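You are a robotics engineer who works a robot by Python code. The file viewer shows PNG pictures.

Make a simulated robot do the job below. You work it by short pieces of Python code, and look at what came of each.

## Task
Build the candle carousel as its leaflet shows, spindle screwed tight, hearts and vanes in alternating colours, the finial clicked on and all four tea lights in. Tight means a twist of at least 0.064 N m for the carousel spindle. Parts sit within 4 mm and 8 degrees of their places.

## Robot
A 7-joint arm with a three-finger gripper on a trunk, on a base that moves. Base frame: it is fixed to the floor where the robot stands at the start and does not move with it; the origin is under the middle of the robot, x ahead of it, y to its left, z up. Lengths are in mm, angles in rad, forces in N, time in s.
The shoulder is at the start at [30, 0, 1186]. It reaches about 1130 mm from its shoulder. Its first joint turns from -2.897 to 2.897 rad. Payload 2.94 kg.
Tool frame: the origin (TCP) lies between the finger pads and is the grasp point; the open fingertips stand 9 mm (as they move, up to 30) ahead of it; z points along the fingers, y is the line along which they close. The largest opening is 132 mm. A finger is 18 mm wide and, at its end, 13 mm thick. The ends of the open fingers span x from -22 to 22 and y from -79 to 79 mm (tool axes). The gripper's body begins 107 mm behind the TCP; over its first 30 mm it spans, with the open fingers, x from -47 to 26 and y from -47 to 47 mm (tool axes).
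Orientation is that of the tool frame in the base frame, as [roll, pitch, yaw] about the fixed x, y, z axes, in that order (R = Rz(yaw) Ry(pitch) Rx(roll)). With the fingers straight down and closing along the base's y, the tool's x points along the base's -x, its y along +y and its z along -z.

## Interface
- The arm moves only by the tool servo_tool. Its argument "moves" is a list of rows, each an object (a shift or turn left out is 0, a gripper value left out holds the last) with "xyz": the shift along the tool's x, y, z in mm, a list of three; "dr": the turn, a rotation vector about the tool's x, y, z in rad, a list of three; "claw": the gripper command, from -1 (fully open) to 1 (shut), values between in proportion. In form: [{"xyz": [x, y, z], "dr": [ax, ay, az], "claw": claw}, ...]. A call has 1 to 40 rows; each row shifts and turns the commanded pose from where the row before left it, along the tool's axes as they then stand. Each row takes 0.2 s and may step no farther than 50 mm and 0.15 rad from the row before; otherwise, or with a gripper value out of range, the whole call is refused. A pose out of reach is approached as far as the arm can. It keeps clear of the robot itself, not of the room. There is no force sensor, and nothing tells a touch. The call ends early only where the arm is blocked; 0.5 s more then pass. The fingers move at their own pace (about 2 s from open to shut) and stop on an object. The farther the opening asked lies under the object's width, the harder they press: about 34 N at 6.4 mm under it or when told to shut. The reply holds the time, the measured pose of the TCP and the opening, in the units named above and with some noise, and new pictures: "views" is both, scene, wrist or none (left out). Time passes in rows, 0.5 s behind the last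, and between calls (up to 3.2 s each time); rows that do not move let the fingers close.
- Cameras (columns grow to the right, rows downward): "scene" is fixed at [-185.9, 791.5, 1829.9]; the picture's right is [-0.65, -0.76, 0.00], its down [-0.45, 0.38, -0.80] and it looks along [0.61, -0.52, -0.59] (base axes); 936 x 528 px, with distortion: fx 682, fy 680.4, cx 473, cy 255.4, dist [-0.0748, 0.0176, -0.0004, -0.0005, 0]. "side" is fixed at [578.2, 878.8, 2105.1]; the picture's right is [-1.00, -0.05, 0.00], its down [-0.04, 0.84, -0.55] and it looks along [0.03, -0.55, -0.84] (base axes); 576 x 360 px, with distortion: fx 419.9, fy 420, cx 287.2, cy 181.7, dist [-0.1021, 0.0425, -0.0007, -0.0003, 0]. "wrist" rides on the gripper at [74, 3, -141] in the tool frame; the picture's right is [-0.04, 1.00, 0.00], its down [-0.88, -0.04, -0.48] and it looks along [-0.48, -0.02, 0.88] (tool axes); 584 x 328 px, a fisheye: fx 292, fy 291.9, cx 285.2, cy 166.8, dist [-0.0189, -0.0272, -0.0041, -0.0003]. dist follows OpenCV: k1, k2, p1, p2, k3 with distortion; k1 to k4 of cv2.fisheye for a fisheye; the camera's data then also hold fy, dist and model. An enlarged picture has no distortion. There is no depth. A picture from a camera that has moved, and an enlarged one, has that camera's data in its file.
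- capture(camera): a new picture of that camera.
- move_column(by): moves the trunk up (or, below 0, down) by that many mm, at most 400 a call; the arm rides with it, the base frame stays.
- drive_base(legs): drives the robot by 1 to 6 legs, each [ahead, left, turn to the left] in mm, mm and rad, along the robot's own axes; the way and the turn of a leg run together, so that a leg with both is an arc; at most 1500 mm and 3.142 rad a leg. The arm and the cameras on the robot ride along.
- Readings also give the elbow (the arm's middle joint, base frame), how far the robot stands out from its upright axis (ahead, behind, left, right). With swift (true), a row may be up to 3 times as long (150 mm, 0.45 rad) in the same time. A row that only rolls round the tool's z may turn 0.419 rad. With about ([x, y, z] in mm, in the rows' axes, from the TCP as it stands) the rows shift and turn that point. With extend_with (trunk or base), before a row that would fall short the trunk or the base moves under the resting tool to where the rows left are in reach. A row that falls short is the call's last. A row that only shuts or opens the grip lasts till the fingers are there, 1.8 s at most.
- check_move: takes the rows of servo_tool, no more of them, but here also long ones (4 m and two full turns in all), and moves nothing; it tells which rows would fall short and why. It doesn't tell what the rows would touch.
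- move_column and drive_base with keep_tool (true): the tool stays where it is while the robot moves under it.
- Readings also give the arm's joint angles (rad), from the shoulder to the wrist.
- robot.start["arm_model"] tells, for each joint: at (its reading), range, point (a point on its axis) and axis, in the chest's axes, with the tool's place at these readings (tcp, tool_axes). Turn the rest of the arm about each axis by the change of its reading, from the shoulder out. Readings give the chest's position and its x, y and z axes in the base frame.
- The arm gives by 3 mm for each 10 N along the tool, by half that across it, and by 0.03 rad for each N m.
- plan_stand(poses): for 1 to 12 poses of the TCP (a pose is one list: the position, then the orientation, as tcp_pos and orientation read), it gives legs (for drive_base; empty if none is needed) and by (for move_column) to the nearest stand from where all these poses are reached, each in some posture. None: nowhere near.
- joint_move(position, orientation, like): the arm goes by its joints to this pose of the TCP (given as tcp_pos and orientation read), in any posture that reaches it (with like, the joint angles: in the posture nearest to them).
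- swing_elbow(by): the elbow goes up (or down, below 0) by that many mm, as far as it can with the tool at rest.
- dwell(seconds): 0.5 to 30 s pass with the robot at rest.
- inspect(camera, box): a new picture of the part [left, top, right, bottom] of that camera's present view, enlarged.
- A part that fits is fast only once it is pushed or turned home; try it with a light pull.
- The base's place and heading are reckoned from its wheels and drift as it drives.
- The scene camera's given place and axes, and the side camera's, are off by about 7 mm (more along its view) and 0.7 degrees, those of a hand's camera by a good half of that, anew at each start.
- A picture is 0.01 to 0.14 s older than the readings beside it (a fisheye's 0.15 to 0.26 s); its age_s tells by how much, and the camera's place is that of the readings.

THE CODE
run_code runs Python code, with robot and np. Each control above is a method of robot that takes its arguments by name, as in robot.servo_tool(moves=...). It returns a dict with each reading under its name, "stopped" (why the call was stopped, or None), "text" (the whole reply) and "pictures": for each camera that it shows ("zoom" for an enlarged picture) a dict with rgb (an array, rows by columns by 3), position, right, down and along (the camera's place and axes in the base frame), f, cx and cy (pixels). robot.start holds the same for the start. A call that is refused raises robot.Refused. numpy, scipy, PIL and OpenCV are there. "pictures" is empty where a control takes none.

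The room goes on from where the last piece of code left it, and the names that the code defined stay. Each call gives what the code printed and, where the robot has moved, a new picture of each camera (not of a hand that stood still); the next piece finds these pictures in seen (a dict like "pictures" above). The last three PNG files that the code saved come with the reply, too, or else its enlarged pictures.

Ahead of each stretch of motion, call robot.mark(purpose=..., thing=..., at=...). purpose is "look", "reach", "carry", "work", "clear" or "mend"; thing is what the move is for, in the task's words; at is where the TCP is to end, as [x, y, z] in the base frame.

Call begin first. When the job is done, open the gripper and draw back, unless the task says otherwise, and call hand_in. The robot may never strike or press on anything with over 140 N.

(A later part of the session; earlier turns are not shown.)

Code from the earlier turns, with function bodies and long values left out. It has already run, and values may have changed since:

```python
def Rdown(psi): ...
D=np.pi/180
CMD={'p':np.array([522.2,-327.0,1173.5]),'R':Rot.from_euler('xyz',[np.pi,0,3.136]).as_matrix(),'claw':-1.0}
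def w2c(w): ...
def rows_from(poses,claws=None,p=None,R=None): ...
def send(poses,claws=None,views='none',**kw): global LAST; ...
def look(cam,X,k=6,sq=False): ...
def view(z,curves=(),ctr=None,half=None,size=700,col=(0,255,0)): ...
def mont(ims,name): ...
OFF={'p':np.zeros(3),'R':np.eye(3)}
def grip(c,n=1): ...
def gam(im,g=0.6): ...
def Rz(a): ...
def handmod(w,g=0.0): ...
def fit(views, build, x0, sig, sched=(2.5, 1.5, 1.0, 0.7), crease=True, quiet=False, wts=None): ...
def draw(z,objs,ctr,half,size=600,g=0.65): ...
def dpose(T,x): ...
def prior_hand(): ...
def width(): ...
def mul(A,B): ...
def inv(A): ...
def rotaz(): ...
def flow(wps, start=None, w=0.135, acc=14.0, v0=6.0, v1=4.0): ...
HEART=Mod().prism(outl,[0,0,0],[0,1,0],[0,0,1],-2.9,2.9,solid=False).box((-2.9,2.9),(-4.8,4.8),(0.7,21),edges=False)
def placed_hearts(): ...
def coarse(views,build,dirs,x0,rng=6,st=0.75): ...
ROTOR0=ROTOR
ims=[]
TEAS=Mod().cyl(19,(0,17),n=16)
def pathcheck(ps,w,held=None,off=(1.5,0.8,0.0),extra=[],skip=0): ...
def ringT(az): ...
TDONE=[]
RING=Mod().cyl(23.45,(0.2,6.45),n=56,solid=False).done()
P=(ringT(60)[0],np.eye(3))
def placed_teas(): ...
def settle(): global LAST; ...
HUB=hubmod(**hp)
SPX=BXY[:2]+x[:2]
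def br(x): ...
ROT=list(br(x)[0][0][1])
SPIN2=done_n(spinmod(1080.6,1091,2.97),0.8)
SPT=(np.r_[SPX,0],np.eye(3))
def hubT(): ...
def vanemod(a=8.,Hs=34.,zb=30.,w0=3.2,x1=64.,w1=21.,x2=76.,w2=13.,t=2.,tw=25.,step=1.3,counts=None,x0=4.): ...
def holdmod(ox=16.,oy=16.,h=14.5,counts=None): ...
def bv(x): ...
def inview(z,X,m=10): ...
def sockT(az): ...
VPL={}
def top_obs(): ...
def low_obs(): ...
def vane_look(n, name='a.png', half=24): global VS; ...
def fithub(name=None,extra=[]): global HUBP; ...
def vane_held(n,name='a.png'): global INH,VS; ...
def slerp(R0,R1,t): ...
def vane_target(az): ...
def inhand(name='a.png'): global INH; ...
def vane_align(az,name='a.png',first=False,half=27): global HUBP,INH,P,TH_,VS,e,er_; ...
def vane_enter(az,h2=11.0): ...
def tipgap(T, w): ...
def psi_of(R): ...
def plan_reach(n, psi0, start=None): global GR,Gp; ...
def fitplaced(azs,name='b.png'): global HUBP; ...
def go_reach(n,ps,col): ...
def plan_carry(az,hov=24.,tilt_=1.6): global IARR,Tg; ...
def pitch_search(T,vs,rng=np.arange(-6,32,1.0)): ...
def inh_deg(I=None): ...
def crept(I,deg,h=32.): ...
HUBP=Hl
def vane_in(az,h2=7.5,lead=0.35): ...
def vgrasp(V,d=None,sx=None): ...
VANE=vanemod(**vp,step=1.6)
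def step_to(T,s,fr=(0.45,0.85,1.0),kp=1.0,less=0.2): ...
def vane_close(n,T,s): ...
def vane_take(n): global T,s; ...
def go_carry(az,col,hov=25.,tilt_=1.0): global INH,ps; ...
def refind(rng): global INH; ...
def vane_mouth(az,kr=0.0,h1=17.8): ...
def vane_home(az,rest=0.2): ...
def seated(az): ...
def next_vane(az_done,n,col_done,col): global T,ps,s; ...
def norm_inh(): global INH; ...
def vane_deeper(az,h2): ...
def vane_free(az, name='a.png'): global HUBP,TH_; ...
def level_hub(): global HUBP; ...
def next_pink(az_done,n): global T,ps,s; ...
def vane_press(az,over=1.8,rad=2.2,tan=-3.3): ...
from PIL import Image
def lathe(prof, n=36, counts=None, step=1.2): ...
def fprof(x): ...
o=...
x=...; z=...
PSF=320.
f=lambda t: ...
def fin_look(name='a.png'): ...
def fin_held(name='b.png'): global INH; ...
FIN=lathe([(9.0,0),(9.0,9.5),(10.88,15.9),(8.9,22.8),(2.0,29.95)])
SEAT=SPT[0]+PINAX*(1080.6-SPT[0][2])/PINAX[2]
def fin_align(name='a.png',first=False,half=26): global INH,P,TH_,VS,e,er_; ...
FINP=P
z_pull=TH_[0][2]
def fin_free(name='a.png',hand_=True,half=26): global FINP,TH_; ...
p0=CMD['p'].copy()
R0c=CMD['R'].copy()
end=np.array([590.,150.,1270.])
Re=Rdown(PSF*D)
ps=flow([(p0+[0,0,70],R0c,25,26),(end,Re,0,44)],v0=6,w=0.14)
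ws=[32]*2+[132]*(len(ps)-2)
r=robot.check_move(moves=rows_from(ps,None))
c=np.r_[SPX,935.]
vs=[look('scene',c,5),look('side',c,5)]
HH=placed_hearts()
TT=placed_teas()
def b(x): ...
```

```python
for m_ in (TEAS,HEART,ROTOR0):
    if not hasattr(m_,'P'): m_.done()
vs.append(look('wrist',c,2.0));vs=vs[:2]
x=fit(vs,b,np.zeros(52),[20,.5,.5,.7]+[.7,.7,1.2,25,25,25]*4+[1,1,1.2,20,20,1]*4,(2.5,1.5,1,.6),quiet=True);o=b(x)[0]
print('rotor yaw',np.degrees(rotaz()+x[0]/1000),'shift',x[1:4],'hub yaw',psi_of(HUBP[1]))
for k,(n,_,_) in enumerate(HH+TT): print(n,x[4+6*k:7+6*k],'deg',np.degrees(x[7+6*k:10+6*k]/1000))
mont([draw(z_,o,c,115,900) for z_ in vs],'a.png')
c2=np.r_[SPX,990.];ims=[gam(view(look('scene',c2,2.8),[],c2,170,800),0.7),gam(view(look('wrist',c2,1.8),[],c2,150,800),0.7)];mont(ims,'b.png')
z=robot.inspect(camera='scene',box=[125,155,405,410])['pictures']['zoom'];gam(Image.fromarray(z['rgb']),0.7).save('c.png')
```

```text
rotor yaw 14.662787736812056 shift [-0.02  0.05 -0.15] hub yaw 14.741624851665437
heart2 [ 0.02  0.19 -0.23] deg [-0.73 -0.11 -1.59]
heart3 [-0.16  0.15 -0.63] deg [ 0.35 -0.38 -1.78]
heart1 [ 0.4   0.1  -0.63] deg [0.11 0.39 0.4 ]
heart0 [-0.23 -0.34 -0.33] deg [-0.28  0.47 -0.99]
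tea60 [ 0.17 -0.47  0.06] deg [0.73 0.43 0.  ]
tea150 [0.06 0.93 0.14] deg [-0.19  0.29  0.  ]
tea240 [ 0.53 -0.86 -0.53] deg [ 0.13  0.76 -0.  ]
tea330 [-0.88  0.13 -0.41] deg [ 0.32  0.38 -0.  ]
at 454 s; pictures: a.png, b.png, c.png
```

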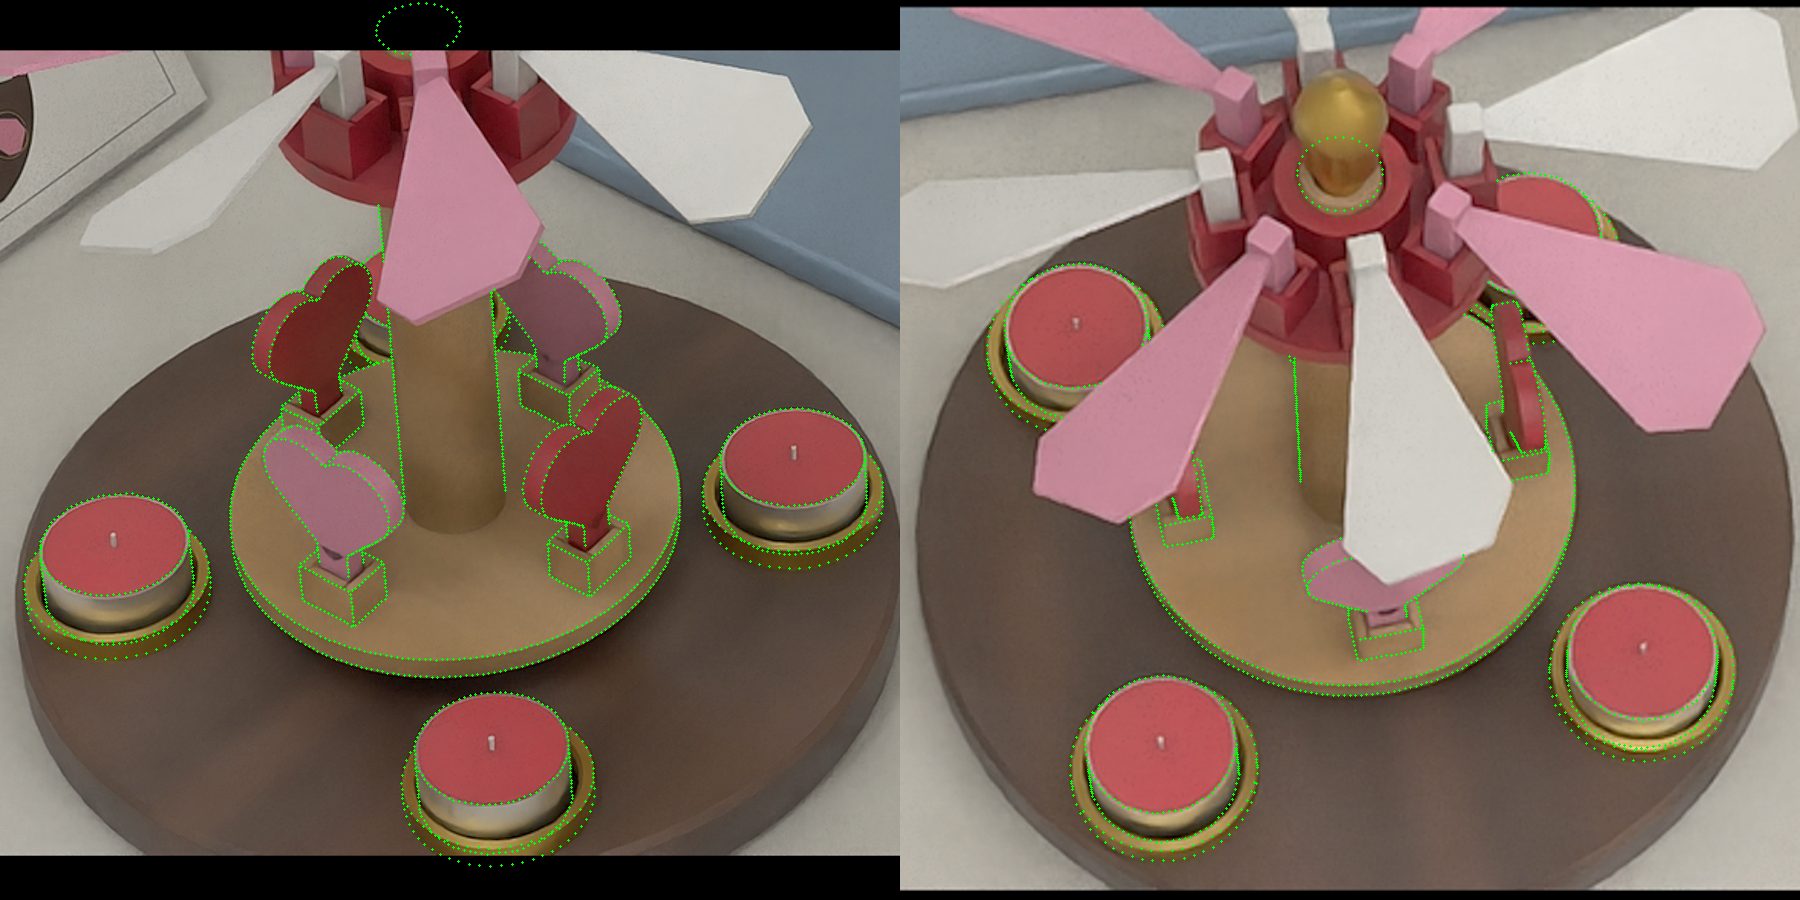

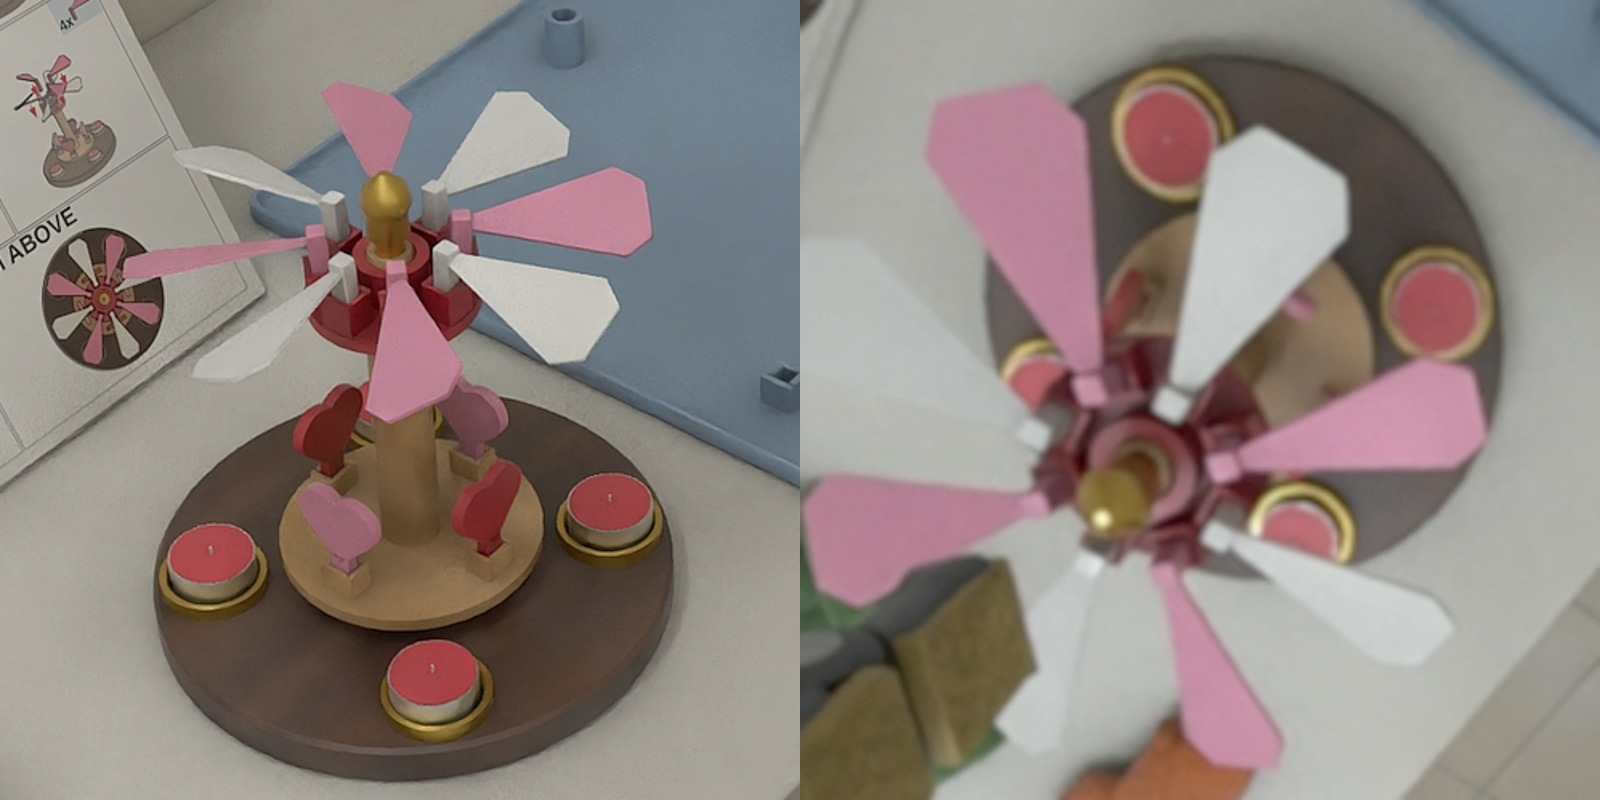

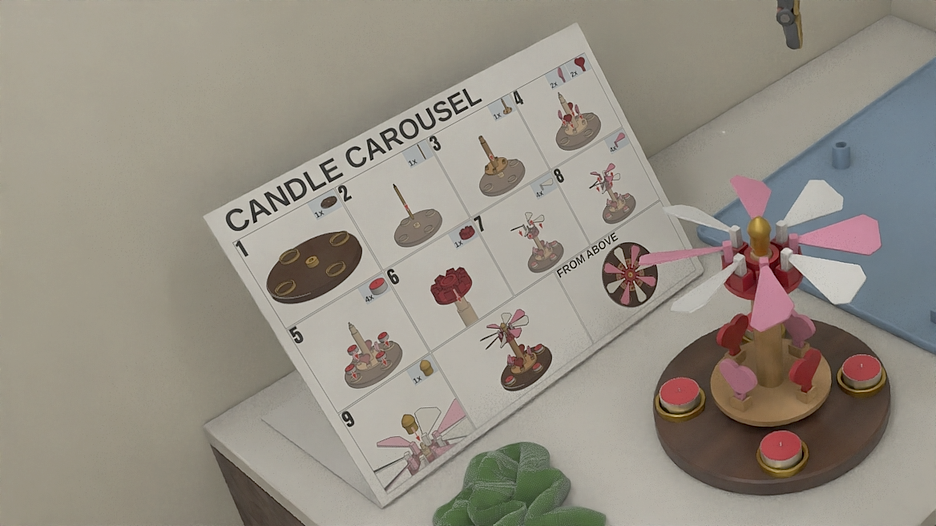

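Request:
hand_in()

```text
Handed in.
```

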